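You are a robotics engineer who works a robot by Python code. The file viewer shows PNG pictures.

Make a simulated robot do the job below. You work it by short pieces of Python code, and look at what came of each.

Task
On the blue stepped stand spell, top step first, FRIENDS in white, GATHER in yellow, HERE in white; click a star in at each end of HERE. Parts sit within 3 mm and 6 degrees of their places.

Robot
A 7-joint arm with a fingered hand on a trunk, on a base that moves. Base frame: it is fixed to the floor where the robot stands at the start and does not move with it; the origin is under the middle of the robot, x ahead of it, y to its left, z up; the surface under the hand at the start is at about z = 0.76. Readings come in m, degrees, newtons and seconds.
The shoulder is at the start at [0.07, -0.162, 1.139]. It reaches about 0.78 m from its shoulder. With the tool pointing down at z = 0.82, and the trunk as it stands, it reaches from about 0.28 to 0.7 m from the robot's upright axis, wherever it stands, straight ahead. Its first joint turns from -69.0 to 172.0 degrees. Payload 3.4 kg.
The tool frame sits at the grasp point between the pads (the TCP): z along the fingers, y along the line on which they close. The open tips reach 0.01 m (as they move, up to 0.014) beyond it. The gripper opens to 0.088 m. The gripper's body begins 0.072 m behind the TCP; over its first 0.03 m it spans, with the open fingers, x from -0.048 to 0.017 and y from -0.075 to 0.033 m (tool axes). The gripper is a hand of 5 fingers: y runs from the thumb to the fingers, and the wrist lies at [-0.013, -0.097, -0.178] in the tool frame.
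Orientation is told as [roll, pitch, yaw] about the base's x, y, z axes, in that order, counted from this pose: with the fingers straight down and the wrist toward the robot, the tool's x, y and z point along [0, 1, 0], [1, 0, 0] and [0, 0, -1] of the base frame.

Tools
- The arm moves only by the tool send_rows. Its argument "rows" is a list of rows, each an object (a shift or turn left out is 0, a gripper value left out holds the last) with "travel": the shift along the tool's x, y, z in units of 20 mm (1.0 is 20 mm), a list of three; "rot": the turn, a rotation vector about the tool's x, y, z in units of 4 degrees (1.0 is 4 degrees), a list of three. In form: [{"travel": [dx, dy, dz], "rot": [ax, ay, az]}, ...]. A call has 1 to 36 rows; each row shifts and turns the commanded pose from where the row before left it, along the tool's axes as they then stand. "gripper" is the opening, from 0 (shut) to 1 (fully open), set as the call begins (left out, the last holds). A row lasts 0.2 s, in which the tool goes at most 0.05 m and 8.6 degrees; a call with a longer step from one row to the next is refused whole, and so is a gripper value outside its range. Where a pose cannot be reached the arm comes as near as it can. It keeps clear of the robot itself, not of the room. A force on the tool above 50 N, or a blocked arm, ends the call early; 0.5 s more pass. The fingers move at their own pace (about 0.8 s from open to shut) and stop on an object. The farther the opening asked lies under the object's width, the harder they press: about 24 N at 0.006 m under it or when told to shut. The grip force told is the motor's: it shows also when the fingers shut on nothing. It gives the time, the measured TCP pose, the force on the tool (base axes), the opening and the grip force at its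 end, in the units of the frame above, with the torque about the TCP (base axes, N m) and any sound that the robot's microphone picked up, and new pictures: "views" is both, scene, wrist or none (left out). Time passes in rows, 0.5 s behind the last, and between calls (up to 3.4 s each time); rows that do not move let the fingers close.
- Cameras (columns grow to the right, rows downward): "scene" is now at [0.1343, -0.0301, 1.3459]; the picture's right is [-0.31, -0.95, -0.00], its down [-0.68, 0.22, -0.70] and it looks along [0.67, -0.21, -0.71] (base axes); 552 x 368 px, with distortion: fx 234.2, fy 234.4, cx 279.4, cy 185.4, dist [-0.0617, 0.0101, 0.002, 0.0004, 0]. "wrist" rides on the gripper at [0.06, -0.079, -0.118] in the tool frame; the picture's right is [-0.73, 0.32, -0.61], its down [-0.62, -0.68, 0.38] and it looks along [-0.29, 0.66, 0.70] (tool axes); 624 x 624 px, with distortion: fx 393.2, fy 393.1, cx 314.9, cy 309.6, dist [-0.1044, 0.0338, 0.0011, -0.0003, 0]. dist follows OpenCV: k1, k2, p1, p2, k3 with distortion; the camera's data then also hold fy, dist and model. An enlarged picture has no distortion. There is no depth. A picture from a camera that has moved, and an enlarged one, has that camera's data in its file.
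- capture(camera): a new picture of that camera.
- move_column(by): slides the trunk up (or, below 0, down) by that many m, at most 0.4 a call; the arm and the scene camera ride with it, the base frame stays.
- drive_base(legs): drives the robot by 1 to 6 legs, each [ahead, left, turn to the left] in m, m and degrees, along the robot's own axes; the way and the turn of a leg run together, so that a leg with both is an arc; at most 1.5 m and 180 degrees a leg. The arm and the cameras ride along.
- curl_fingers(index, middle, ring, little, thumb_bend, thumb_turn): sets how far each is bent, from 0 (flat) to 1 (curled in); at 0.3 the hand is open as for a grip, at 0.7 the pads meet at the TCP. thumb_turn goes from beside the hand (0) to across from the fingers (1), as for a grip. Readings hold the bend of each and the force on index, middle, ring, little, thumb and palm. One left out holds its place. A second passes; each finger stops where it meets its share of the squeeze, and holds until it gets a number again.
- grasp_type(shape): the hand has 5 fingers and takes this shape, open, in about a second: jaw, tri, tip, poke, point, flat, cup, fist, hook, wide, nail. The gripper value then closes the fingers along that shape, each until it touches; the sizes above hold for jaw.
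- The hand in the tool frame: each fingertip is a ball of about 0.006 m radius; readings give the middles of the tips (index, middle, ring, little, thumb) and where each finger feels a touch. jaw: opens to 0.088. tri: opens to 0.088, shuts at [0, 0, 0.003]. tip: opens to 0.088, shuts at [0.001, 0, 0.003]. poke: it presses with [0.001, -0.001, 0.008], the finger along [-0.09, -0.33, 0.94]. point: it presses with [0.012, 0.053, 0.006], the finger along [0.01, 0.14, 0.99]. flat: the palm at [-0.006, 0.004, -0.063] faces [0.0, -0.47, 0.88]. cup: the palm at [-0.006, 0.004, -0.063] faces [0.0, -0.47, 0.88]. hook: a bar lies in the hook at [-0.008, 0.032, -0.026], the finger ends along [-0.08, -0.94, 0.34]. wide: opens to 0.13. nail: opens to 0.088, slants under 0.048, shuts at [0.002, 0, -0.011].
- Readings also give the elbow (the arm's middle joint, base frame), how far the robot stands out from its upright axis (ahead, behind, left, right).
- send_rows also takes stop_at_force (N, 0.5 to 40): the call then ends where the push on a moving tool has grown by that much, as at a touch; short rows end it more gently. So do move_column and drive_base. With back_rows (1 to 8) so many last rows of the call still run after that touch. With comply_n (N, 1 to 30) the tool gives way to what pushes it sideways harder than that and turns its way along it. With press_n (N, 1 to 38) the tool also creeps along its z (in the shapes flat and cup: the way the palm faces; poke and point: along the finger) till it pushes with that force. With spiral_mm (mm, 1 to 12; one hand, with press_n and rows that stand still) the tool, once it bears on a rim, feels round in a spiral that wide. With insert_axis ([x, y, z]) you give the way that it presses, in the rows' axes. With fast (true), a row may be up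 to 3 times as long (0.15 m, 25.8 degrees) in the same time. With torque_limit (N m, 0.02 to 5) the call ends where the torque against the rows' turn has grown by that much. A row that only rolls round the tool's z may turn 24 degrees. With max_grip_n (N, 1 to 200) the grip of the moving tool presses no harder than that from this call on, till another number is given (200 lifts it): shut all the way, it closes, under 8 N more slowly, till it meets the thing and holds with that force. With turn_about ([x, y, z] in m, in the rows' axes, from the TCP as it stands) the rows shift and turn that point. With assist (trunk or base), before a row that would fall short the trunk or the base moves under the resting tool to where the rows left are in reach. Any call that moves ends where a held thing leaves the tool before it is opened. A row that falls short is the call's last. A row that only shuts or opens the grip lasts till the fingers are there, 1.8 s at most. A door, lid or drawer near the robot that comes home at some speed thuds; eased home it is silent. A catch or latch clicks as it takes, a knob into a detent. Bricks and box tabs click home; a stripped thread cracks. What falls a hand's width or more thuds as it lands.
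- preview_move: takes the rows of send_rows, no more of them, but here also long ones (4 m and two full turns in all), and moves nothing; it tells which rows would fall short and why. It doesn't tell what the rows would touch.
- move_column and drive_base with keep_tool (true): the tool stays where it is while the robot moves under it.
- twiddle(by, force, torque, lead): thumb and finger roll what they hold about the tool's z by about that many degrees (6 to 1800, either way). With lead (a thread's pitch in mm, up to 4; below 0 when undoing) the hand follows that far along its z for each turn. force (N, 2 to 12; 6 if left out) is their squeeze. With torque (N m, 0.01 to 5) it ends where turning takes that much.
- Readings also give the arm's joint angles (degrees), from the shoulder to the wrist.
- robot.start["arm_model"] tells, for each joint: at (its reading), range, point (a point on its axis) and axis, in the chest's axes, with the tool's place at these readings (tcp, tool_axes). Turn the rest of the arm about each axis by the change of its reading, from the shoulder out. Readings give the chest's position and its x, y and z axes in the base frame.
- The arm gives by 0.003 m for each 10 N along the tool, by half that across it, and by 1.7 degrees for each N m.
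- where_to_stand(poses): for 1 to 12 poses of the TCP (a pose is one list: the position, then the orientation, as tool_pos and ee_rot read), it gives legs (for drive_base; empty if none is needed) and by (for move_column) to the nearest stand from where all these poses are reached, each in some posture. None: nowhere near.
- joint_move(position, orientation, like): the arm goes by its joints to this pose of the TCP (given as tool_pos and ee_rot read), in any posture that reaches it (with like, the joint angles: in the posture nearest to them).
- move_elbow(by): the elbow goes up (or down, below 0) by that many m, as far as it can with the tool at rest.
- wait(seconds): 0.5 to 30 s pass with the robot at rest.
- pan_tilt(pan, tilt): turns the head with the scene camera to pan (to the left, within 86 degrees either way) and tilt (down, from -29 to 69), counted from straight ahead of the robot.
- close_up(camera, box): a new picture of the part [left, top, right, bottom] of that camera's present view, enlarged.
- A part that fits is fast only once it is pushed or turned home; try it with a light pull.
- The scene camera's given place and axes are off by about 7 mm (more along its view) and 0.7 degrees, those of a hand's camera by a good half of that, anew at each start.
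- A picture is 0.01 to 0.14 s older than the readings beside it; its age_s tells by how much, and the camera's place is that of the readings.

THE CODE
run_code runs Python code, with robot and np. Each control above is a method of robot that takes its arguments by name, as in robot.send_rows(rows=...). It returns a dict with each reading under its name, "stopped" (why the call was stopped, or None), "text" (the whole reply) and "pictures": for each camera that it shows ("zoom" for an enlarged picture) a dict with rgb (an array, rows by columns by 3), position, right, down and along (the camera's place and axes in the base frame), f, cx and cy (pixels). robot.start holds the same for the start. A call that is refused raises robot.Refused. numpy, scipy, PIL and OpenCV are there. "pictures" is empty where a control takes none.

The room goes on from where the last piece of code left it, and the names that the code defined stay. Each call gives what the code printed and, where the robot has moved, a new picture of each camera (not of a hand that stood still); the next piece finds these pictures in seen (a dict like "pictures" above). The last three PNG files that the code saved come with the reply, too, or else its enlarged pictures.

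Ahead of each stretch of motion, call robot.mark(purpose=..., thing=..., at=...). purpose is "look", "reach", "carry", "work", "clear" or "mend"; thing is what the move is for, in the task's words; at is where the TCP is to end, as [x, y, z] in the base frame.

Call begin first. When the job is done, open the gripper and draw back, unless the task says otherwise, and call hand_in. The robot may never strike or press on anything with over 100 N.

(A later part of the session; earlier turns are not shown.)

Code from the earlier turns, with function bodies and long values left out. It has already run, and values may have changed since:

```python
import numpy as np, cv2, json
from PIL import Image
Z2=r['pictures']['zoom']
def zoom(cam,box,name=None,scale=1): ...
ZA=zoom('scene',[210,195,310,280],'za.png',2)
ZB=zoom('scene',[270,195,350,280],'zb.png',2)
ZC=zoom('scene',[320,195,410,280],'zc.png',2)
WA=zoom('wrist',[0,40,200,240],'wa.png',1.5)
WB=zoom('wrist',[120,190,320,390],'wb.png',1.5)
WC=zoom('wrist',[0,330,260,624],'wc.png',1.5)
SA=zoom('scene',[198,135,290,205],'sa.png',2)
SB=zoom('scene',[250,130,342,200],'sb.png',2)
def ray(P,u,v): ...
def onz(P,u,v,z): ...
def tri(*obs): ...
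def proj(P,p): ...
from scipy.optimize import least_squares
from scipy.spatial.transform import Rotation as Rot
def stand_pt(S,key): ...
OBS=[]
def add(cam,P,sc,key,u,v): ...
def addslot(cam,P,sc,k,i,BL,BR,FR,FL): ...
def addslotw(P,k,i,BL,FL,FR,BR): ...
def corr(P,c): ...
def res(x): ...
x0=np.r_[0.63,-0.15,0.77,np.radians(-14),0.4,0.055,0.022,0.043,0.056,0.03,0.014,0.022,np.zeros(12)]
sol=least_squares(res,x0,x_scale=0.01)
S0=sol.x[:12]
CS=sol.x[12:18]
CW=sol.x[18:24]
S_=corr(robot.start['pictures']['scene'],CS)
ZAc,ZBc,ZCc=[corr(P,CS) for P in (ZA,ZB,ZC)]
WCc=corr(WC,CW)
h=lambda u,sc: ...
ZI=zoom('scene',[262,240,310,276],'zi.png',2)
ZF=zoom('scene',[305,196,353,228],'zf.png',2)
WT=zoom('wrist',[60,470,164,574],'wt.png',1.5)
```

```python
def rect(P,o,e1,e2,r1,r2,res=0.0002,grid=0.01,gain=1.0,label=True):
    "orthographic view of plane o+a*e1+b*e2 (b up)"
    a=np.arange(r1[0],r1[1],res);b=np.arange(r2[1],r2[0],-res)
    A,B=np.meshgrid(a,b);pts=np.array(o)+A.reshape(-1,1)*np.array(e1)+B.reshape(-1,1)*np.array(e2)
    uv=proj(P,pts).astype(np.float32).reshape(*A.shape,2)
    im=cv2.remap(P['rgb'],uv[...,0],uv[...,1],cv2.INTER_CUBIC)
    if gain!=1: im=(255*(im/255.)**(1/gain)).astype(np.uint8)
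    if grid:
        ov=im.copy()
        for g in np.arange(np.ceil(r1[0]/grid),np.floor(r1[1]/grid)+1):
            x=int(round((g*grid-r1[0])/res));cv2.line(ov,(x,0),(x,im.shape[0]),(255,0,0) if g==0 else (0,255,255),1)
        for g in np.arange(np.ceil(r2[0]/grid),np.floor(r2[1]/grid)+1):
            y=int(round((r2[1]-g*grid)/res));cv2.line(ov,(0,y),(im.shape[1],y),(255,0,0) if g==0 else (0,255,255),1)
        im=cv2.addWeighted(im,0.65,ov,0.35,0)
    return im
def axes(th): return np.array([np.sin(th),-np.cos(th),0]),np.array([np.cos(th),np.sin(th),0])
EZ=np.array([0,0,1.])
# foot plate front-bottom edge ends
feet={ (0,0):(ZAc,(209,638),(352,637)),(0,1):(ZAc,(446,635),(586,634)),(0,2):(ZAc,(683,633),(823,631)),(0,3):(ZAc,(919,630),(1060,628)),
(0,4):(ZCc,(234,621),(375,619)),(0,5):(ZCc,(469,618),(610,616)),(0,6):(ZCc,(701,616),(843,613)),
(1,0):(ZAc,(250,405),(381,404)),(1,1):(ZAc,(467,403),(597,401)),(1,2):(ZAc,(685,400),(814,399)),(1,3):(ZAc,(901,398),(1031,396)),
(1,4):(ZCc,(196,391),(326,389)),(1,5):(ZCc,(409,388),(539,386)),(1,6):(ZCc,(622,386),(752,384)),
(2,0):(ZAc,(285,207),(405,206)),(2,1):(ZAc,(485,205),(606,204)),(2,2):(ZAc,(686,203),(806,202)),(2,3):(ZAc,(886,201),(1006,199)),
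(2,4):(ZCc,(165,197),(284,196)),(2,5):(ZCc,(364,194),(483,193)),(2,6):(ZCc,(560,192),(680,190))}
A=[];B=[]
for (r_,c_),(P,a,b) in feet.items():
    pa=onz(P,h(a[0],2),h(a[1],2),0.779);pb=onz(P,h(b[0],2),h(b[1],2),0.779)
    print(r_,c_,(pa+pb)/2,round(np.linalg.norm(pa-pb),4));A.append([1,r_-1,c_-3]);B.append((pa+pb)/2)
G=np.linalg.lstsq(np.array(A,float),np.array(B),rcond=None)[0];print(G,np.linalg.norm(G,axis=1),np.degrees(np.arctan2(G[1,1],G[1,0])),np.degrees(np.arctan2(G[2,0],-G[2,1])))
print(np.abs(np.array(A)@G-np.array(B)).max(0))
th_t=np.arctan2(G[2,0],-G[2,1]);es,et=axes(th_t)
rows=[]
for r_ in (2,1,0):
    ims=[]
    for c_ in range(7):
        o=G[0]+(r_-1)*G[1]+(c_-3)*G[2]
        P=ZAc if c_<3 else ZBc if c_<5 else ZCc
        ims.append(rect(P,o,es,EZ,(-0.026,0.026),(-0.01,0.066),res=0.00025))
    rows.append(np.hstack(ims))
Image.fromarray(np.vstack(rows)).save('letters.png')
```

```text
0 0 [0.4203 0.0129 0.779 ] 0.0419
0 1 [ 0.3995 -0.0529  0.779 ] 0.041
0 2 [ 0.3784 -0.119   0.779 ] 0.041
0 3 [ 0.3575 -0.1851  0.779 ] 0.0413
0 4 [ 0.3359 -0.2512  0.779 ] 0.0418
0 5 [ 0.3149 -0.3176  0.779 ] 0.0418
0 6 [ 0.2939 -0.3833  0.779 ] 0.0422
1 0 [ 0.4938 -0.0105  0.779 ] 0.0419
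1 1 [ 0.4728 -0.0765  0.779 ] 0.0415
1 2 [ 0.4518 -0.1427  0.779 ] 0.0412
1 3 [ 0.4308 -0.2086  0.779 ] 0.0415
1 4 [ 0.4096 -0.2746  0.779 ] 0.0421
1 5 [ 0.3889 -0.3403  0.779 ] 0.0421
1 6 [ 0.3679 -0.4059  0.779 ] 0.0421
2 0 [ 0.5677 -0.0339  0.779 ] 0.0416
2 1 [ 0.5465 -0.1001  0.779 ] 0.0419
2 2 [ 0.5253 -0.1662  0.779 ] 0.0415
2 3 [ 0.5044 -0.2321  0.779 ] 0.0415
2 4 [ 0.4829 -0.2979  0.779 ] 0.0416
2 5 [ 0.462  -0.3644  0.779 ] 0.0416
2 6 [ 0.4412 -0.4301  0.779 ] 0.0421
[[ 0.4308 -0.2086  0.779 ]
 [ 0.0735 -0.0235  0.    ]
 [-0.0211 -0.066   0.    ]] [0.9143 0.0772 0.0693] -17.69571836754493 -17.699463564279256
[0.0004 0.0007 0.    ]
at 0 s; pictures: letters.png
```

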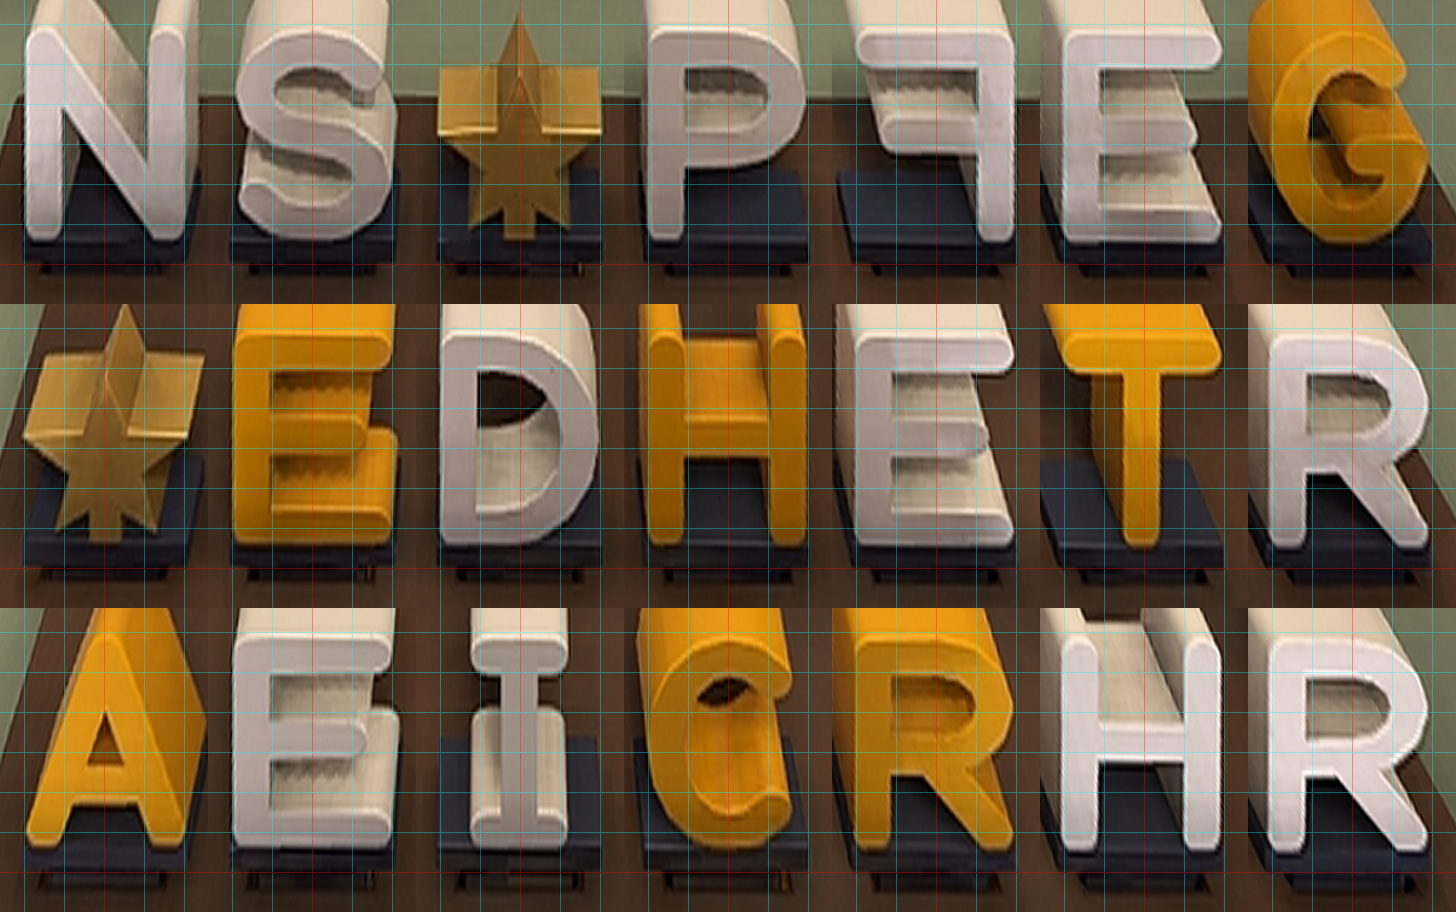

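```python
AM=robot.start['arm_model']
Q0=np.radians(AM['at']);PT=np.array(AM['point']);AX=np.array(AM['axis']);AX/=np.linalg.norm(AX,axis=1)[:,None]
RNG=np.radians(AM['range'])
def orth(M):
    U,_,Vt=np.linalg.svd(M);return U@Vt
T0=np.eye(4);T0[:3,:3]=orth(np.array(AM['tool_axes']).T);T0[:3,3]=AM['tcp']
def fk(q,allp=False):
    T=np.eye(4);pts=[];axs=[]
    for i in range(7):
        pts.append(T[:3,:3]@PT[i]+T[:3,3]);axs.append(T[:3,:3]@AX[i])
        R=Rot.from_rotvec(AX[i]*(q[i]-Q0[i])).as_matrix();Ti=np.eye(4);Ti[:3,:3]=R;Ti[:3,3]=PT[i]-R@PT[i];T=T@Ti
    T=T@T0
    return (T,np.array(pts),np.array(axs)) if allp else T
RB=np.array([[0,1,0],[1,0,0],[0,0,-1.]]).T
def Rtool(rpy): return Rot.from_euler('xyz',rpy,degrees=True).as_matrix()@RB
def rpy_of(R): return Rot.from_matrix(R@RB.T).as_euler('xyz',degrees=True)
def ik(p,R,q,it=150,null=0.05):
    q=q.copy();mid=RNG.mean(1);half=(RNG[:,1]-RNG[:,0])/2
    for k in range(it):
        T,pts,axs=fk(q,True)
        e=np.r_[p-T[:3,3],0.3*Rot.from_matrix(R@T[:3,:3].T).as_rotvec()]
        J=np.vstack([np.cross(axs,T[:3,3]-pts).T,0.3*axs.T])
        Ji=J.T@np.linalg.inv(J@J.T+1e-4*np.eye(6))
        g=-((q-mid)/half)**5*null*(k<it-15)
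        dq=Ji@e+(np.eye(7)-Ji@J)@g
        dq*=min(1,0.3/max(1e-9,np.abs(dq).max()));q=np.clip(q+dq,RNG[:,0],RNG[:,1])
    return q,np.linalg.norm(e),np.degrees(np.minimum(q-RNG[:,0],RNG[:,1]-q).min())
es_t,et_t=axes(th_t)
def tray0(r_,c_): return G[0]+(r_-1)*G[1]+(c_-3)*G[2]+0.007*et_t
def slot0(S,k,i): return (stand_pt(S,('s',k,i,-1,0))+stand_pt(S,('s',k,i,1,1)))/2
poses=[]
for rc in [(0,0),(0,6),(2,0),(2,6)]: poses.append(list(tray0(*rc)+[0,0,0.055])+[0,0,-17.7])
for ki in [(2,0),(2,6),(0,0),(0,5)]: poses.append(list(slot0(S0,*ki)+[0,0,0.06])+[0,0,-13.7])
print(np.array(poses))
print(robot.where_to_stand(poses=[[float(x) for x in p] for p in poses])['text'])
pf=[float(x) for x in tray0(2,4)+[0,0,0.055]]+[0,0,162.3]
print(robot.where_to_stand(poses=[pf])['text'])
print(robot.where_to_stand(poses=[[float(x) for x in p] for p in poses]+[pf])['text'])
for z in (0.2,0.3,0.4): print(onz(S_,285,361,z))
```

```text
[[  0.4271   0.0108   0.834    0.       0.     -17.7   ]
 [  0.3007  -0.3853   0.834    0.       0.     -17.7   ]
 [  0.5742  -0.0361   0.834    0.       0.     -17.7   ]
 [  0.4478  -0.4322   0.834    0.       0.     -17.7   ]
 [  0.7977  -0.0265   0.9349   0.       0.     -13.7   ]
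 [  0.7189  -0.3493   0.9349   0.       0.     -13.7   ]
 [  0.686   -0.0278   0.8438   0.       0.     -13.7   ]
 [  0.6204  -0.2967   0.8438   0.       0.     -13.7   ]]
legs: [[0.15, 0.0, 0.0]]
by: 0.0
legs: [[0.15, 0.0, 0.0]]
by: 0.0
legs: [[0.15, 0.0, 0.0]]
by: 0.0
[ 0.2509 -0.0863  0.2   ]
[ 0.2403 -0.0817  0.3   ]
[ 0.2298 -0.0772  0.4   ]
at 0 s; pictures: scene, wrist
```

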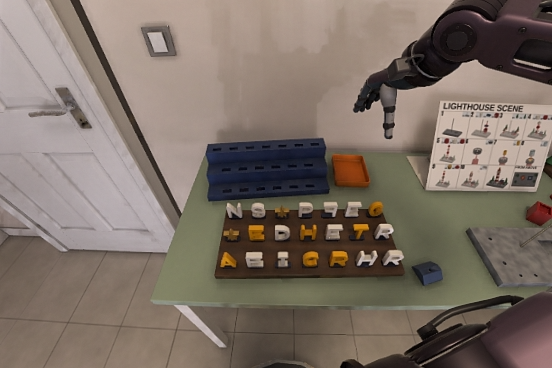

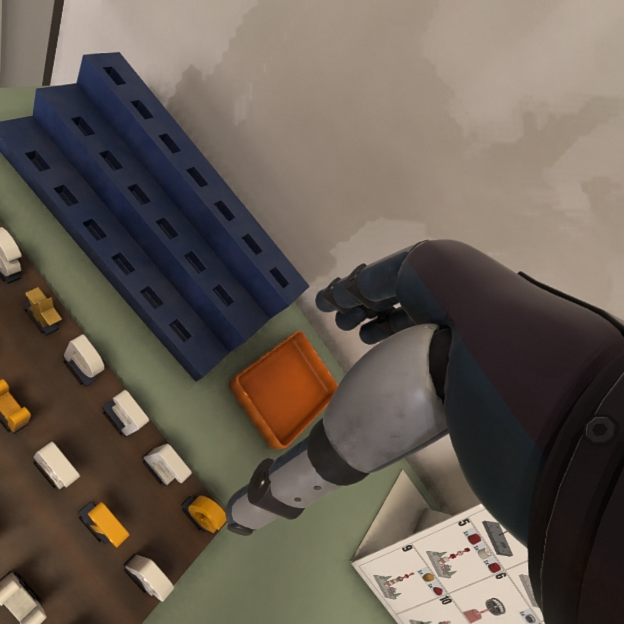

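```python
print('leg foot',onz(S_,224,345,0))
def to_chest(p,R,base):
    bx,by,hd,cz=base;Rz=Rot.from_euler('z',hd,degrees=True).as_matrix()
    return Rz.T@(np.array(p)-[bx,by,cz]),Rz.T@R
n_tab=np.array([np.cos(np.radians(-19.5)),np.sin(np.radians(-19.5))])
import time
t=time.time()
for base in [(0.15,0,0,1.138),(0.12,0,0,1.138),(0.1,0.02,15,1.138),(0.08,0.0,25,1.138),(0.11,0.02,15,1.138),(0.11,0.02,15,1.09)]:
    print(base,'edge dist',round(0.305-n_tab@base[:2],3))
    for P_ in poses:
        q,e,m=ik(*to_chest(P_[:3],Rtool(P_[3:]),base),Q0,it=60)
        print('   ',np.round(np.degrees(q)),round(e,4),round(m),fk(q,True)[1][3].round(2))
print(time.time()-t)
```

```text
leg foot [0.4263 0.1697 0.    ]
(0.15, 0, 0, 1.138) edge dist 0.164
    [-66. 147.  49. 144.  45. -81. 172.] 0.269 0 [ 0.32 -0.31  0.09]
    [  70.  137. -126.  142.    6.  -24.   72.] 0.0 2 [-0.13 -0.39  0.06]
    [-66. 147.  48. 130.  45. -80. 144.] 0.1772 0 [ 0.32 -0.31  0.09]
    [ 43. 109. -88. 126.  20. -28.  86.] 0.0 18 [ 0.02 -0.46  0.06]
    [-66. 147.  59.  81.  70. -59.  91.] 0.2098 0 [ 0.32 -0.31  0.1 ]
    [-52. 131.  23.  91.  78. -30.  63.] 0.0 14 [ 0.25 -0.39  0.11]
    [-66. 147.  50. 107.  51. -64. 122.] 0.1895 0 [ 0.32 -0.31  0.09]
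    [-58. 124.  19. 117.  31. -41. 108.] 0.0 8 [ 0.24 -0.41  0.07]
(0.12, 0, 0, 1.138) edge dist 0.192
    [-66. 147.  49. 144.  46. -81. 172.] 0.2546 0 [ 0.32 -0.31  0.09]
    [  66.  129. -121.  142.    3.  -29.   82.] 0.0 2 [-0.1  -0.41  0.06]
    [-66. 147.  48. 124.  46. -76. 139.] 0.1755 0 [ 0.32 -0.31  0.09]
    [ 34. 105. -76. 122.  25. -29.  84.] 0.0 22 [ 0.04 -0.46  0.05]
    [-66. 147.  58.  74.  73. -57.  86.] 0.2429 0 [ 0.32 -0.31  0.1 ]
    [-57. 134.  26.  82.  87. -29.  55.] 0.0 9 [ 0.27 -0.37  0.1 ]
    [-66. 147.  50. 101.  53. -60. 117.] 0.2056 0 [ 0.32 -0.31  0.09]
    [-61. 129.  22. 110.  36. -37. 106.] 0.0 5 [ 0.26 -0.39  0.07]
(0.1, 0.02, 15, 1.138) edge dist 0.217
    [-66. 147.  40. 144.  45. -81. 172.] 0.1557 0 [ 0.32 -0.31  0.09]
    [  71.  147. -127.  133.   15.  -17.   69.] 0.0038 0 [-0.17 -0.35  0.06]
    [-66. 147.  31. 126.  43. -68. 144.] 0.035 0 [ 0.32 -0.31  0.09]
    [  61.  120. -107.  115.   31.  -20.   75.] 0.0 27 [-0.05 -0.44  0.06]
    [-66. 147.  44.  71.  80. -50.  81.] 0.0734 0 [ 0.32 -0.31  0.09]
    [-41. 113.  13.  81.  86. -33.  45.] 0.0 25 [ 0.17 -0.44  0.08]
    [-66. 147.  33. 101.  53. -51. 121.] 0.0515 0 [ 0.32 -0.31  0.09]
    [  7.  89. -31. 110.  43. -49.  71.] 0.0 32 [ 0.1  -0.47 -0.01]
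(0.08, 0.0, 25, 1.138) edge dist 0.23
    [-66. 147.  36. 144.  48. -81. 172.] 0.1047 0 [ 0.32 -0.31  0.09]
    [  66.  147. -133.  133.  -14.  -17.  101.] 0.0386 0 [-0.16 -0.34  0.08]
    [-66. 141.  26. 126.  43. -68. 146.] 0.0011 0 [ 0.31 -0.34  0.08]
    [  69.  130. -115.  115.   34.  -20.   71.] 0.0 17 [-0.1  -0.41  0.05]
    [-66. 146.  33.  70.  85. -46.  81.] 0.0013 0 [ 0.32 -0.32  0.09]
    [ 15.  92. -22.  82.  70. -52.  39.] 0.0 29 [ 0.1  -0.47  0.01]
    [-66. 143.  26. 101.  54. -49. 123.] 0.0036 0 [ 0.31 -0.33  0.08]
    [ 24. 101. -59. 110.  40. -40.  86.] 0.0 34 [ 0.07 -0.47  0.04]
(0.11, 0.02, 15, 1.138) edge dist 0.208
    [-66. 147.  40. 144.  45. -81. 172.] 0.1627 0 [ 0.32 -0.31  0.09]
    [  70.  147. -128.  133.   11.  -15.   71.] 0.0129 0 [-0.17 -0.35  0.07]
    [-66. 147.  31. 128.  43. -70. 146.] 0.0367 0 [ 0.32 -0.31  0.09]
    [  63.  122. -109.  116.   31.  -20.   74.] 0.0 25 [-0.06 -0.43  0.06]
    [-66. 147.  44.  74.  78. -51.  83.] 0.0586 0 [ 0.32 -0.31  0.09]
    [-37. 110.  12.  85.  82. -35.  47.] 0.0 29 [ 0.16 -0.45  0.07]
    [-66. 147.  33. 104.  52. -53. 123.] 0.0456 0 [ 0.32 -0.31  0.09]
    [  9.  92. -36. 112.  41. -47.  75.] 0.0 32 [ 0.09 -0.47 -0.  ]
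(0.11, 0.02, 15, 1.09) edge dist 0.208
    [-66. 147.  45. 144.  55. -81. 172.] 0.154 0 [ 0.32 -0.31  0.09]
    [  61.  147. -118.  138.   23.  -12.   67.] 0.0459 0 [-0.15 -0.35  0.11]
    [-62. 146.  35. 132.  50. -71. 140.] 0.0 1 [ 0.31 -0.32  0.1 ]
    [ 57. 128. -98. 120.  49. -20.  59.] 0.0 19 [-0.07 -0.42  0.09]
    [-66. 147.  52.  73.  79. -58.  77.] 0.0263 0 [ 0.32 -0.31  0.09]
    [-29. 110.  11.  85.  86. -43.  41.] 0.0 37 [ 0.15 -0.45  0.09]
    [-64. 146.  37. 106.  58. -57. 115.] 0.0 1 [ 0.32 -0.32  0.1 ]
    [ 13.  98. -34. 115.  50. -49.  72.] 0.0 29 [ 0.09 -0.47  0.03]
2.972095251083374
at 0 s; pictures: none, as the robot has not moved
```

```python
SH=np.array([0.0698,-0.1591,0.0004])
WR_T=np.linalg.inv(T0)@np.r_[PT[5],1]
print(WR_T)
def rotm(a,t): return Rot.from_rotvec(np.array(a)*t).as_matrix()
# elbow angle <-> wrist distance
q4s=np.linspace(*RNG[3],300)
def wr_q4(q4): return PT[3]+rotm(AX[3],q4-Q0[3])@(PT[5]-PT[3])
D4=np.array([np.linalg.norm(wr_q4(a)-SH) for a in q4s]);imax=D4.argmax();print(D4[imax],np.degrees(q4s[imax]),D4[-1])
def decomp(R,a1,a2,a3):
    "R=rot(a1,t1)rot(a2,t2)rot(a3,t3): both solutions"
    v=R@a3;c=a1@v
    A=a1@a3-(a1@a2)*(a2@a3);B=a1@np.cross(a2,a3);C=c-(a1@a2)*(a2@a3)
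    r=np.hypot(A,B)
    if abs(C)>r: return []
    out=[]
    for sg in (1,-1):
        t2=np.arctan2(B,A)+sg*np.arccos(C/r);u=rotm(a2,t2)@a3
        up=u-a1*(a1@u);vp=v-a1*(a1@v);t1=np.arctan2(a1@np.cross(up,vp),up@vp)
        t3=Rot.from_matrix((rotm(a1,t1)@rotm(a2,t2)).T@R).as_rotvec()@a3
        out.append(np.array([t1,t2,t3]))
    return out
wrap=lambda q:(q+np.pi)%(2*np.pi)-np.pi
def ik_sw(p,R,sw):
    "sw: swivel, 0 = elbow straight down, +90 = elbow out to the right, 180 = up"
    W=p+R@WR_T[:3];d=np.linalg.norm(W-SH)
    if d>D4[imax] or d<D4[-1]: return []
    q4=np.interp(-d,-D4[imax:],q4s[imax:]);w0=wr_q4(q4)-SH;e0=PT[3]-SH
    def fr(u,v):
        u=u/np.linalg.norm(u);v=v-u*(u@v);v/=np.linalg.norm(v);return np.stack([u,v,np.cross(u,v)],1)
    u=(W-SH)/d;dn=np.array([0,0,-1.]);dn=dn-u*(u@dn);dn/=np.linalg.norm(dn)
    ev=rotm(u,-np.radians(sw))@dn
    Rs=fr(u,ev)@fr(w0,e0).T;out=[]
    Rw=(Rs@rotm(AX[3],q4-Q0[3])).T@R@T0[:3,:3].T
    for a in decomp(Rs,*AX[:3]):
        for b in decomp(Rw,*AX[4:]):
            q=wrap(np.r_[Q0[:3]+a,q4,Q0[4:]+b]);m=np.degrees(np.minimum(q-RNG[:,0],RNG[:,1]-q).min())
            out.append((m,q))
    return sorted(out,key=lambda x:-x[0])
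p_,R_=to_chest(robot.start['tool_pos'],Rtool([0,0,0]),(0,0,0,1.138))
for sw in (-120,120): 
    m,q=ik_sw(p_,R_,sw)[0];print(sw,m,np.degrees(q),fk(q)[:3,3],fk(q,True)[1][3])
SW=list(range(0,150,10))
print('      ',' '.join('%4d'%s for s in SW))
for base in [(0.15,0,0,1.138),(0.12,0,0,1.138),(0.1,0.02,15,1.138),(0.11,0.02,15,1.2),(0.13,0.02,0,1.25)]:
    print(base,'edge dist',round(0.305-n_tab@base[:2],3))
    for P_ in poses+[pf]:
        ms=[]
        for sw in SW:
            o=ik_sw(*to_chest(P_[:3],Rtool(P_[3:]),base),sw);ms.append(o[0][0] if o else -99)
        print('      ',' '.join('%4d'%s for s in ms))
```

```text
[-0.0126 -0.0969 -0.1778  1.    ]
0.5729915394307685 11.498327759197323 0.2348674284324506
-120 2.5745546900273086 [132.6691 -20.4254 103.4172 111.8543  89.259   77.5187  89.3478] [ 0.4453 -0.3195 -0.009 ] [ 0.2942 -0.0768  0.1982]
120 17.71597421865428 [   0.8006  129.284     3.5241  111.8543  -67.6721   45.4006 -152.9571] [ 0.4454 -0.3196 -0.0088] [ 0.0955 -0.3967  0.1983]
          0   10   20   30   40   50   60   70   80   90  100  110  120  130  140
(0.15, 0, 0, 1.138) edge dist 0.164
        -40  -47  -52  -56  -58  -57  -55  -50  -45  -38  -31  -23  -15   -6    0
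        -40  -33  -25  -17   -9   -1    2    2    0   -7   -6   -1    2    2    2
        -25  -29  -32  -34  -34  -33  -31  -27  -23  -18  -12   -6    0    6    4
        -25  -21  -16  -10   -3    2    9   16   12   15   18   18   18   18   18
        -10  -12  -12  -12  -11   -9   -6   -2    1    5   10   16   22   17    8
        -19  -17  -15  -12   -8   -3    1    7   13   20   27   20    6   12   11
        -15  -17  -19  -19  -18  -17  -14  -11   -6   -2    3    9   15   13    5
        -17  -16  -14  -11   -8   -3    0    5   11   16   22   22    2    6   10
        -81  -81  -76  -70  -62  -55  -47  -38  -30  -23  -15   -7    0   -1    1
(0.12, 0, 0, 1.138) edge dist 0.192
        -37  -43  -48  -51  -53  -52  -50  -46  -41  -35  -28  -20  -12   -4    3
        -37  -30  -23  -15   -8    0    2    2    1   -4    1    2    2    2    2
        -23  -26  -29  -30  -30  -29  -26  -23  -19  -14   -8   -2    3   10    4
        -23  -19  -14   -9   -3    3    9   16   17   10   17   21   21   21   21
         -3   -4   -5   -4   -3   -2    0    3    6   10   14   19   24   18    8
        -14  -12  -10   -8   -4    0    4   10   15   22   28   24   10    6    9
        -11  -13  -14  -15  -14  -12  -10   -6   -2    2    7   12   19   13    5
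        -15  -14  -12   -9   -5   -1    2    7   12   18   24   25    7    2    6
        -78  -77  -73  -68  -61  -54  -46  -39  -31  -24  -16   -9   -3    2   -2
(0.1, 0.02, 15, 1.138) edge dist 0.217
        -99  -99  -99  -99  -99  -99  -99  -99  -99  -99  -99  -99  -99  -99  -99
        -38  -31  -24  -16   -8    0    8    6   -1   -9  -15  -11   -6   -1    3
        -23  -27  -29  -30  -30  -28  -26  -23  -19  -14   -9   -3    2    3   -5
        -23  -18  -13   -7   -1    5   12   12    8   12   16   20   23   26   28
         -9  -10  -10  -10   -8   -6   -3    0    4    8   13   19   22   11    1
        -14  -12  -10   -7   -3    1    6   12   18   24   29   14   23   26   24
        -14  -15  -16  -16  -15  -13  -11   -7   -3    1    6   12   17    7   -2
        -15  -13  -11   -7   -3    0    5   11   16   22   28   34   34   32   29
        -77  -77  -75  -70  -63  -56  -49  -41  -34  -26  -19  -12   -5    0    6
(0.11, 0.02, 15, 1.2) edge dist 0.208
        -23  -29  -33  -37  -40  -41  -41  -39  -37  -33  -28  -23  -17  -10   -5
        -27  -21  -14   -7    0    7   15   10    3   -3  -10  -12   -6    0    5
        -11  -14  -16  -18  -19  -18  -17  -16  -13  -10   -6   -1    2    3   -4
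        -12   -8   -3    1    7   13   20   17   10    9   13   13   15   18   25
         -3   -4   -4   -4   -3   -1    1    4    8   12   17   22   22   11    1
         -7   -5   -3    0    3    7   12   17   23   29   35   20    7   13   16
         -3   -5   -7   -7   -7   -5   -3   -1    2    5   10   15   18    7   -1
         -4   -2    0    2    6    9   14   18   23   27   32   37    9    4    9
        -67  -67  -65  -61  -56  -50  -43  -36  -29  -22  -15   -8   -1    3   -7
(0.13, 0.02, 0, 1.25) edge dist 0.189
        -14  -19  -23  -27  -29  -31  -31  -30  -28  -24  -20  -16  -10   -4   -7
        -15  -10   -3    2    9   16   21   15    9    4    0   -2   -4   -6   -7
         -1   -4   -6   -8   -9  -10   -9   -8   -6   -3    0    3    7    4   -2
         -1    2    6   11   16   21   26   32   27   23   19   15    9    0   39
          9    8    7    7    8    9   11   14   17   20   24   28   24   14    5
          2    3    5    8   11   14   18   23   28   33   38   36   20    6   -4
          7    5    3    3    3    3    5    7    9   12   16   20   18    9    1
          6    8    9   11   14   17   20   23   27   31   34   38   24    9   -3
        -57  -57  -55  -52  -47  -42  -36  -30  -24  -17  -10   -4    1    7    3
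at 0 s; pictures: none, as the robot has not moved
```

```python
ZL=zoom('scene',[150,290,330,368],'zl.png',2)
def margins(P_,base,SW=range(40,150,10)):
    ms=[]
    for sw in SW:
        o=ik_sw(*to_chest(P_[:3],Rtool(P_[3:]),base),sw)
        ms.append(min(o[0][0],np.degrees(o[0][1][3])-25) if o else -99)
    return np.array(ms)
keyp=[poses[0],poses[1],poses[2],poses[4],poses[5]]+[list(np.array(poses[0])+[0,0,0.07,0,0,0]),list(np.array(poses[1])+[0,0,0.07,0,0,0])]
out=[]
for bx,by in [(0.1,0),(0.12,0),(0.14,0),(0.11,0.04),(0.13,0.04),(0.1,-0.03)]:
  for hd in (0,10,20,30):
    for cz in (1.2,1.25,1.3):
        base=(bx,by,hd,cz)
        M=[margins(P_,base,range(60,150,20)).max() for P_ in keyp]
        out.append((min(M),base,np.round(M),round(0.305-n_tab@base[:2],3)))
out.sort(key=lambda x:-x[0])
for o in out[:20]: print(o)
```

```text
(np.float64(0.9983058146196481), (0.1, 0, 0, 1.2), array([ 1., 11.,  9., 14., 35.,  5.,  2.]), np.float64(0.211))
(np.float64(0.6813707053173185), (0.12, 0, 0, 1.2), array([ 1., 11.,  6., 26., 33.,  3.,  1.]), np.float64(0.192))
(np.float64(-0.9446904699151039), (0.14, 0, 0, 1.2), array([-1., 11.,  3., 25., 32.,  2.,  1.]), np.float64(0.173))
(np.float64(-2.2077159957469537), (0.1, 0, 10, 1.2), array([-2., 13.,  5., 25., 34.,  2.,  4.]), np.float64(0.211))
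(np.float64(-2.5678648041497616), (0.11, 0.04, 0, 1.2), array([-3., 17.,  9., 25., 37.,  1., 10.]), np.float64(0.215))
(np.float64(-2.6142720201506835), (0.12, 0, 10, 1.2), array([-3., 13.,  3., 24., 33.,  1.,  4.]), np.float64(0.192))
(np.float64(-2.9693391971115948), (0.1, -0.03, 20, 1.2), array([-3., 11.,  2., 23., 32.,  1.,  2.]), np.float64(0.201))
(np.float64(-4.239869818286652), (0.1, -0.03, 10, 1.3), array([-4., 19., 12., 10., 41., -3., 13.]), np.float64(0.201))
(np.float64(-4.683383665220423), (0.12, 0, 0, 1.3), array([-5., 24., 11.,  8., 43., -3., 16.]), np.float64(0.192))
(np.float64(-5.092609775668078), (0.1, 0, 0, 1.25), array([-5., 20., 12.,  4., 39.,  4.,  8.]), np.float64(0.211))
(np.float64(-5.393757832480612), (0.1, -0.03, 10, 1.25), array([-5., 17.,  8., 22., 36.,  3.,  5.]), np.float64(0.201))
(np.float64(-5.927665856666568), (0.11, 0.04, 0, 1.3), array([-6., 26., 13.,  8., 32., -6., 21.]), np.float64(0.215))
(np.float64(-6.019393554373657), (0.12, 0, 0, 1.25), array([-6., 19.,  9., 21., 38.,  3.,  8.]), np.float64(0.192))
(np.float64(-6.156481385275934), (0.1, 0, 10, 1.3), array([-6., 23., 12., 17., 44., -5., 18.]), np.float64(0.211))
(np.float64(-6.238174342491567), (0.14, 0, 0, 1.3), array([-6., 24., 10., 23., 41., -4., 16.]), np.float64(0.173))
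(np.float64(-7.021017701161724), (0.14, 0, 0, 1.25), array([-7., 19.,  6., 24., 37.,  0.,  8.]), np.float64(0.173))
(np.float64(-7.155688214239884), (0.1, -0.03, 20, 1.3), array([-7., 12.,  8., 26., 41., -6., 11.]), np.float64(0.201))
(np.float64(-7.222978644064463), (0.1, 0, 10, 1.25), array([-7., 21.,  8., 25., 39.,  0., 10.]), np.float64(0.211))
(np.float64(-7.51255159052934), (0.1, -0.03, 20, 1.25), array([-8., 11.,  5., 24., 36., -1.,  8.]), np.float64(0.201))
(np.float64(-7.732726475511009), (0.12, 0, 10, 1.3), array([-8., 19.,  9., 27., 42., -6., 18.]), np.float64(0.192))
at 0 s; pictures: zl.png
```

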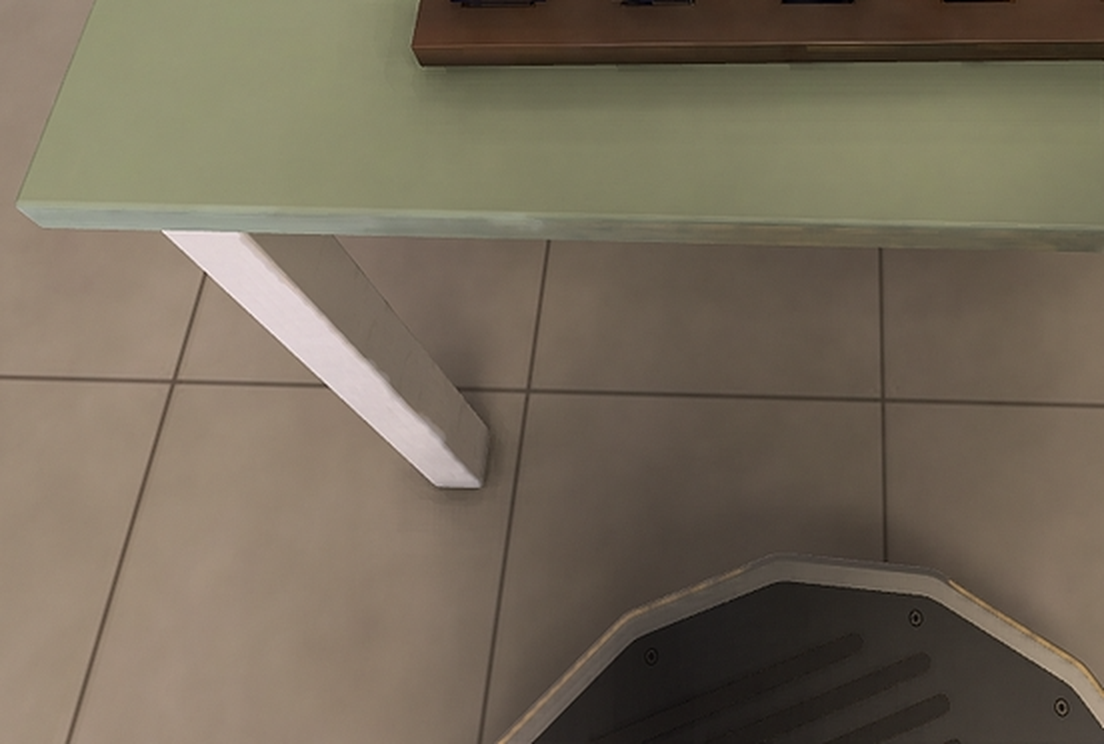

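```python
ZLc=corr(ZL,CS);print([onz(ZLc,u/2,v/2,0) for u,v in [(437,488),(482,488),(489,430)]], onz(ZLc,17/2,207/2,0.76), onz(ZLc,1100/2,228/2,0.76))
def Rg(yaw,lean=0,pitch=0):
    "lean>0: wrist to the right (tool -x), about the pinch axis; pitch>0: wrist towards the thumb side"
    return Rtool([0,0,yaw])@rotm([1,0,0],np.radians(-pitch))@rotm([0,1,0],np.radians(lean))
print(Rg(0,20,0)[:,2],Rg(0,0,20)[:,2])
def marg(p,R,base,SW=range(40,150,10)):
    ms=[]
    for sw in SW:
        o=ik_sw(*to_chest(p,R,base),sw)
        ms.append(min(o[0][0],np.degrees(o[0][1][3])-20) if o else -99)
    return np.array(ms)
print(' '*30,' '.join('%4d'%s for s in range(40,150,10)))
for base in [(0.11,0.0,0,1.2),(0.12,0.02,0,1.25),(0.12,0.02,-12,1.2)]:
    print(base)
    for nm,p,yaw in [('A',tray0(0,0)+[0,0,0.04],-17.7),('star',tray0(1,0)+[0,0,0.03],-17.7),('N',tray0(2,0)+[0,0,0.04],-17.7),('I',tray0(0,2)+[0,0,0.055],-17.7),('Rup',tray0(0,6)+[0,0,0.13],-17.7),('s20',slot0(S0,2,0)+[0,0,0.06],-13.7),('s00',slot0(S0,0,0)+[0,0,0.03],-13.7)]:
        for lean in (0,15):
            print('%-22s %3d    '%(nm,lean),' '.join('%4d'%s for s in marg(p,Rg(yaw,lean),base)))
    for lean in (-20,0,20):
      for pitch in (0,-10):
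        print('%-18s %3d %3d    '%('F rev',lean,pitch),' '.join('%4d'%s for s in marg(tray0(2,4)+[0,0,0.055],Rg(162.3,lean,pitch),base)))
```

```text
[array([0.4231, 0.1916, 0.    ]), array([0.4117, 0.1567, 0.    ]), array([ 0.4498,  0.1448, -0.    ])] [0.4054 0.2137 0.76  ] [ 0.2614 -0.1981  0.76  ]
[ 0.      0.342  -0.9397] [ 0.342   0.     -0.9397]
                                 40   50   60   70   80   90  100  110  120  130  140
(0.11, 0.0, 0, 1.2)
A                        0      -35  -36  -35  -33  -30  -26  -21  -15   -9   -2   -1
A                       15      -19  -21  -22  -22  -21  -20  -17  -14  -11   -7   -6
star                     0      -23  -23  -23  -21  -18  -15  -11   -6   -1    4   -1
star                    15       -7   -8   -8   -7   -6   -5   -3    0    2    1   -4
N                        0      -15  -15  -14  -12   -9   -5   -1    3    8    7    0
N                       15        0    0    0    2    4    6    9   12   13    5   -2
I                        0      -99  -99  -99  -99  -99  -99  -99  -99  -99  -99  -99
I                       15      -99  -99  -99  -99  -99  -99  -99  -99  -99  -99  -99
Rup                      0       -9   -1    0    0    0    0    0    0    0    0    0
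Rup                     15      -10   -1    7    8    0   -1    2    6   10   10   10
s20                      0        7    8   10   12   15   18   22   25   25   16    7
s20                     15       13   15   18   21   25   29   33   34   25   15    6
s00                      0        2    2    4    6    9   12   16   21   19   10    2
s00                     15       13   15   17   19   22   26   29   29   19   10    1
F rev              -20   0      -48  -41  -35  -28  -22  -15   -9   -3    1    6   -1
F rev              -20 -10      -43  -36  -29  -21  -14   -6    0    7   13    5   -7
F rev                0   0      -53  -47  -40  -34  -27  -20  -13   -7    0    4   -1
F rev                0 -10      -48  -42  -35  -27  -20  -12   -4    2    9    5   -6
F rev               20   0      -58  -53  -48  -41  -35  -28  -21  -15   -8   -2    0
F rev               20 -10      -55  -50  -43  -36  -29  -22  -14   -7    0    7   -2
(0.12, 0.02, 0, 1.25)
A                        0      -25  -27  -27  -26  -24  -21  -18  -13   -8   -4   -9
A                       15       -8  -10  -12  -14  -14  -14  -14  -12  -10   -7  -13
star                     0      -13  -14  -14  -14  -12  -10   -7   -3    0    0   -6
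star                    15        3    2    1    0    0    0    1    2    3   -1   -8
N                        0       -6   -6   -6   -4   -3    0    2    6   10    4   -2
N                       15        9    9    9   10   11   12   13   15   12    3   -4
I                        0       -7  -10  -13  -15  -17  -19  -20  -20  -19  -18  -17
I                       15        6    6    6    6    6    5    2   -1   -4   -7  -10
Rup                      0       -2    5   10   10    4   -3    1    7   10   10   10
Rup                     15       -5    2   11   11    4   -2    1    7   12   16   19
s20                      0       11   12   14   16   19   22   25   28   24   14    5
s20                     15       18   20   23   26   30   34   37   33   23   14    4
s00                      0       10   10   11   13   15   18   21   25   18    9    0
s00                     15       22   23   25   27   29   31   34   28   18    9    0
F rev              -20   0      -43  -38  -32  -26  -20  -14   -9   -3    1    5    7
F rev              -20 -10      -38  -32  -25  -19  -12   -5    1    7   14   15    1
F rev                0   0      -46  -41  -36  -30  -24  -17  -11   -5    0    6    3
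F rev                0 -10      -42  -36  -30  -23  -16   -9   -2    4   11   11    0
F rev               20   0      -50  -46  -42  -36  -30  -24  -18  -12   -6    0    4
F rev               20 -10      -47  -43  -37  -31  -25  -18  -11   -4    2    9    1
(0.12, 0.02, -12, 1.2)
A                        0      -31  -32  -32  -30  -27  -23  -18  -13   -7   -1   -2
A                       15      -15  -17  -17  -17  -17  -15  -13  -10   -7   -3   -4
star                     0      -19  -20  -19  -17  -15  -11   -7   -3    1    5    0
star                    15       -4   -4   -4   -3   -2    0    1    3    6    2   -3
N                        0      -12  -11  -10   -8   -5   -2    2    6   11    8    1
N                       15        1    2    4    5    8   10   13   16   14    6    0
I                        0      -19  -21  -23  -23  -23  -23  -21  -20  -17  -14  -11
I                       15      -99  -99  -99  -99  -99  -99  -99  -99  -99  -99  -99
Rup                      0       -9   -1    3    3    3    3    3    3    3    3    3
Rup                     15       -8    0    9   12   10   12   12   12   12   12   12
s20                      0        6    6    6    6    6    6    6    6    6    6    4
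s20                     15       16   18   19   21   21   21   21   20   18   16    7
s00                      0        6    7    8   11   13   17   20   24   19   11    2
s00                     15       17   19   21   23   26   30   33   27   18   10    2
F rev              -20   0      -46  -41  -35  -29  -23  -18  -12   -7   -2    1    2
F rev              -20 -10      -42  -35  -28  -22  -15   -8   -1    4   10    9   -1
F rev                0   0      -51  -46  -40  -34  -28  -21  -15   -9   -4    0    1
F rev                0 -10      -47  -41  -34  -27  -20  -13   -6    0    7    9   -1
F rev               20   0      -56  -51  -46  -41  -35  -29  -23  -17  -11   -6   -1
F rev               20 -10      -53  -48  -42  -36  -29  -22  -15   -9   -2    4    0
at 0 s; pictures: none, as the robot has not moved
```

```python
cases=[('A',tray0(0,0)+[0,0,0.04],-17.7),('Aup',tray0(0,0)+[0,0,0.12],-17.7),('E01',tray0(0,1)+[0,0,0.055],-17.7),('I',tray0(0,2)+[0,0,0.055],-17.7),('Iup',tray0(0,2)+[0,0,0.13],-17.7),('R04up',tray0(0,4)+[0,0,0.13],-17.7),('R06up',tray0(0,6)+[0,0,0.13],-17.7),('star',tray0(1,0)+[0,0,0.03],-17.7),('s20',slot0(S0,2,0)+[0,0,0.06],-13.7),('s26',slot0(S0,2,6)+[0,0,0.06],-13.7),('s10',slot0(S0,1,0)+[0,0,0.06],-13.7),('s00',slot0(S0,0,0)+[0,0,0.03],-13.7)]
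print([c[0] for c in cases])
for base in [(0.12,0.02,0,1.30),(0.12,0.02,0,1.34),(0.10,0.02,0,1.30),(0.10,0.02,0,1.34),(0.10,0.02,10,1.34),(0.13,0.01,0,1.37)]:
    print(base)
    for lean in (0,10,20):
        M=[marg(p,Rg(yaw,lean),base,range(20,140,15)) for nm,p,yaw in cases]
        print('   lean',lean,' '.join('%3d@%-3d'%(m.max(),20+15*m.argmax()) for m in M))
    for lean,pitch in [(0,0),(-15,0),(-15,-8)]:
        print('%-18s %3d %3d    '%('F rev',lean,pitch),' '.join('%4d'%s for s in marg(tray0(2,4)+[0,0,0.055],Rg(162.3,lean,pitch),base,range(90,180,10))),'| place',marg(slot0(S0,2,0)+[0,0,0.06],Rg(-13.7,lean,pitch),base).max().round())
```

```text
['A', 'Aup', 'E01', 'I', 'Iup', 'R04up', 'R06up', 'star', 's20', 's26', 's10', 's00']
(0.12, 0.02, 0, 1.3)
   lean 0  -5@125  -7@125  -5@20   10@20   -5@20    1@20   17@65    1@125  17@35   42@95   30@110  27@110
   lean 10   1@20   -9@125   9@20   16@20    0@20    4@35   18@65   11@20   26@50   41@80   34@95   35@95 
   lean 20  14@20    0@20   20@20   18@20    1@20    9@50   19@65   24@20   30@50   35@65   44@95   45@95 
F rev                0   0      -13   -8   -3    2    6   10   -1  -11  -21 | place 18.0
F rev              -15   0      -12   -7   -2    2    6    9    1   -8  -19 | place -99
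F rev              -15  -8       -4    1    7   13   18    9   -2  -12  -22 | place -99
(0.12, 0.02, 0, 1.34)
   lean 0  -2@20   -5@125   2@20   17@20    3@20    9@35   19@65    8@20   -4@20   37@80   31@95   28@50 
   lean 10   8@20   -6@20   16@20   26@20    8@20   12@35   20@65   19@20   13@20   33@50   36@80   33@50 
   lean 20  21@20    7@20   30@20   28@35   10@20   17@50   21@65   32@20   19@20   25@20   38@50   34@50 
F rev                0   0      -10   -6   -1    2    6    9    4   -6  -16 | place -4.0
F rev              -15   0       -9   -5   -2    1    4    6    8   -2  -12 | place -99
F rev              -15  -8       -1    3    8   13   18   16    4   -6  -16 | place -99
(0.1, 0.02, 0, 1.3)
   lean 0  -3@125  -5@125  -3@20    9@20   -5@20    2@20   18@65    3@110 -99@20   37@80   31@110  31@95 
   lean 10   3@20   -6@125  10@20   18@20    2@20    5@35   19@65   13@20   10@20   32@65   37@95   38@95 
   lean 20  16@20    0@20   22@20   19@20    3@20   10@50   20@65   24@20   17@20   26@35   39@80   40@65 
F rev                0   0      -14   -9   -5    0    3    7    0   -9  -19 | place -99
F rev              -15   0      -13   -8   -4    0    2    5    3   -7  -17 | place -99
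F rev              -15  -8       -4    0    6   11   15   10    0  -11  -21 | place -99
(0.1, 0.02, 0, 1.34)
   lean 0   0@20   -3@125   3@20   17@20    3@20   10@20   20@65   10@20  -99@20   28@35   19@20   17@20 
   lean 10  10@20   -4@125  17@20   27@20   10@20   13@35   21@65   20@20  -99@20   22@20   26@35   23@35 
   lean 20  23@20    8@20   31@20   29@20   12@20   18@50   22@65   33@20  -99@20   12@20   28@35   25@35 
F rev                0   0      -10   -7   -4   -1    1    4    5   -4  -14 | place -99
F rev              -15   0      -11   -8   -5   -3   -1    0    1    0  -10 | place -99
F rev              -15  -8       -2    2    6   11   14   16    5   -5  -15 | place -99
(0.1, 0.02, 10, 1.34)
   lean 0  -1@20   -6@125   4@20   21@20    7@20   10@50   18@65    9@20   12@20   37@80   34@110  33@95 
   lean 10  10@20   -4@20   19@20   25@20    8@20   14@50   19@65   21@20   20@20   32@50   39@95   37@50 
   lean 20  23@20    9@20   29@20   28@80   10@20   18@65   20@65   33@20   24@20   24@20   41@65   37@35 
F rev                0   0      -10   -6   -2    1    5    9   10   -1  -11 | place 12.0
F rev              -15   0      -10   -6   -3    0    3    5    7    4   -6 | place -99
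F rev              -15  -8       -2    2    7   12   17   20   11   -1  -12 | place -99
(0.13, 0.01, 0, 1.37)
   lean 0   0@20   -5@125   4@20   18@20    5@20   15@50   23@50   12@20  -99@20   36@65   25@50   17@20 
   lean 10  11@20   -3@20   17@20   33@20   14@20   18@50   22@65   23@20    5@20   32@35   30@50   23@35 
   lean 20  23@20   10@20   34@20   35@50   16@20   19@65   23@65   36@20   13@20   24@20   32@50   25@35 
F rev                0   0       -7   -3    0    4    7   10    6   -3  -14 | place -99
F rev              -15   0       -6   -3    0    2    5    7    9    0   -9 | place -99
F rev              -15  -8        1    6   11   15   19   19    7   -3  -13 | place -99
at 0 s; pictures: none, as the robot has not moved
```

```python
W0=robot.start['pictures']['wrist']
robot.mark(purpose='reach',thing='white F (trunk up to working height)',at=[0.445,-0.32,1.31])
r=robot.move_column(by=0.18);print(r['text'])
r=robot.pan_tilt(pan=-22,tilt=60);print(r['text'])
```

```text
clock: 2.7
tool_pos: [0.4465, -0.3198, 1.3087]
ee_rot: [0.2, 0.1, 0.0]
contact_force: [-1.2, 0.0, 0.4]
wrist_torque: [0.01, 0.0, 0.02]
width: 0.0876
gripper_force: 0.0
shape: jaw
bend: [0.3, 0.3, 0.3, 0.3, 0.3, 0.97]
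finger forces: [0.1, 0.0, 0.0, 0.0, 0.0, 0.0]
fingertips: [[0.0051, 0.0489, 0.0012], [-0.0088, 0.0497, 0.0031], [-0.0242, 0.0496, 0.0001], [-0.0358, 0.0479, -0.0159], [0.0002, -0.0502, 0.0007]]
joint angles: [-3.9, 117.9, 18.4, 112.3, 101.6, -59.0, 33.3]
elbow: [0.1062, -0.4321, 1.4693]
trunk travel left (down, up): [-0.805, 0.135]
robot x, y, heading: [0.0016, 0.0003, -0.1]
stands out: [0.51, 0.261, 0.261, 0.509]
chest position: [-0.0003, -0.0029, 1.3172]
chest axes: [[1.0, 0.0, -0.0002], [0.0, 1.0, 0.0024], [0.0002, -0.0024, 1.0]]
head pan, tilt: [-17.9, 45.3]
clock: 3.9
tool_pos: [0.4456, -0.3191, 1.3088]
ee_rot: [0.1, 0.0, 0.0]
contact_force: [0.0, 0.3, -0.5]
wrist_torque: [-0.01, 0.02, -0.06]
width: 0.0876
gripper_force: 0.0
shape: jaw
bend: [0.3, 0.3, 0.3, 0.3, 0.3, 0.97]
finger forces: [0.0, 0.1, 0.0, 0.0, 0.0, 0.0]
fingertips: [[0.0051, 0.0489, 0.0012], [-0.0088, 0.0497, 0.0031], [-0.0242, 0.0496, 0.0001], [-0.0358, 0.0479, -0.0159], [0.0002, -0.0502, 0.0007]]
joint angles: [-3.9, 117.9, 18.4, 112.5, 101.5, -59.0, 33.5]
elbow: [0.1091, -0.4309, 1.4691]
trunk travel left (down, up): [-0.805, 0.135]
robot x, y, heading: [0.0016, 0.0003, -0.1]
stands out: [0.51, 0.261, 0.261, 0.509]
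chest position: [-0.0004, -0.0027, 1.3172]
chest axes: [[1.0, 0.0, -0.0002], [0.0, 1.0, 0.0022], [0.0002, -0.0022, 1.0]]
head pan, tilt: [-22.0, 59.9]
at 4 s; pictures: scene, wrist
```

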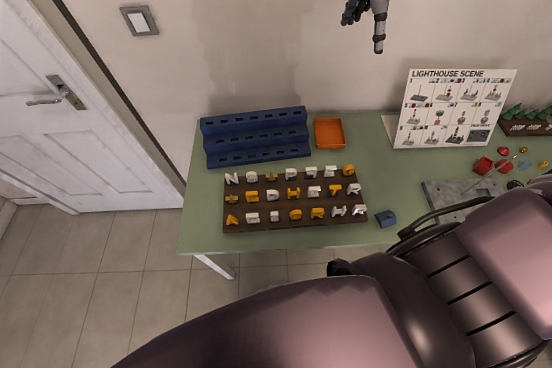

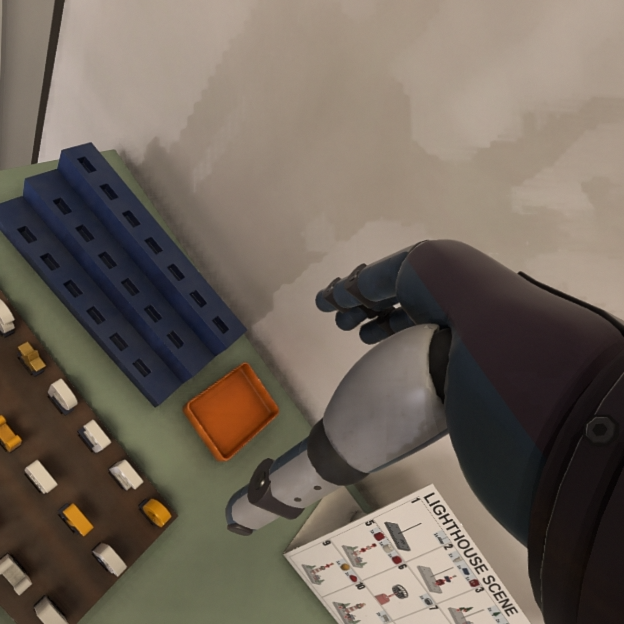

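```python
VIEWS=[]  # dict(cam, grp(pose id), P, base(0: before drive, 1: after))
def keep(cam,grp,P,base): VIEWS.append(dict(cam=cam,grp=grp,P=P,base=base))
keep('s','s0',SA,0);keep('s','s0',SB,0);keep('w','w0',WA,0);keep('w','w0',WB,0)
for P in (ZA,ZB,ZC): keep('s','s0',P,0)
keep('w','w0',WC,0)
for box in ([195,100,275,175],[245,98,325,172],[215,160,305,240],[285,158,375,235]): keep('s','s1',zoom('scene',box),0)
for box in ([0,135,160,295],[90,250,260,420],[0,340,190,530],[0,470,154,624]): keep('w','w1',zoom('wrist',box),0)
from scipy.ndimage import map_coordinates, gaussian_filter
def stand_edges():
    E=[]
    for k in range(3):
        for i in range(7 if k==2 else 6):
            c=[('s',k,i,-1,0),('s',k,i,1,0),('s',k,i,1,1),('s',k,i,-1,1)]
            for j in range(4): E.append((c[j],c[(j+1)%4],'slot',3 if j%2==0 else 2))
    E.append((('c',2,-1,1),('c',2,1,1),'sil',12))
    for k in range(3):
        for sd in (-1,1): E.append((('c',k,sd,0),('c',k,sd,1),'side',3))
    return E
SE=stand_edges()
def draw(P,S,name=None,sc=1.5,extra=()):
    im=cv2.resize((255*(P['rgb']/255.)**0.7).astype(np.uint8),None,fx=sc,fy=sc,interpolation=cv2.INTER_CUBIC)
    segs=[(stand_pt(S,a),stand_pt(S,b)) for a,b,_,_ in SE]+list(extra)
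    for a,b in segs:
        if (a-P['position'])@P['along']<0.03: continue
        uv=(proj(P,[a,b])+0.5)*sc-0.5
        if np.abs(uv).max()<5000: cv2.line(im,tuple((uv[0]*16).astype(int).tolist()),tuple((uv[1]*16).astype(int).tolist()),(255,60,60),1,cv2.LINE_AA,4)
    if name: Image.fromarray(im).save(name)
    return im
draw(corr(VIEWS[8]['P'],CS),S0,'d1.png',2);draw(corr(VIEWS[12]['P'],CW),S0,'d2.png');draw(corr(VIEWS[13]['P'],CW),S0,'d3.png');
```

```text
at 4 s; pictures: d1.png, d2.png, d3.png
```

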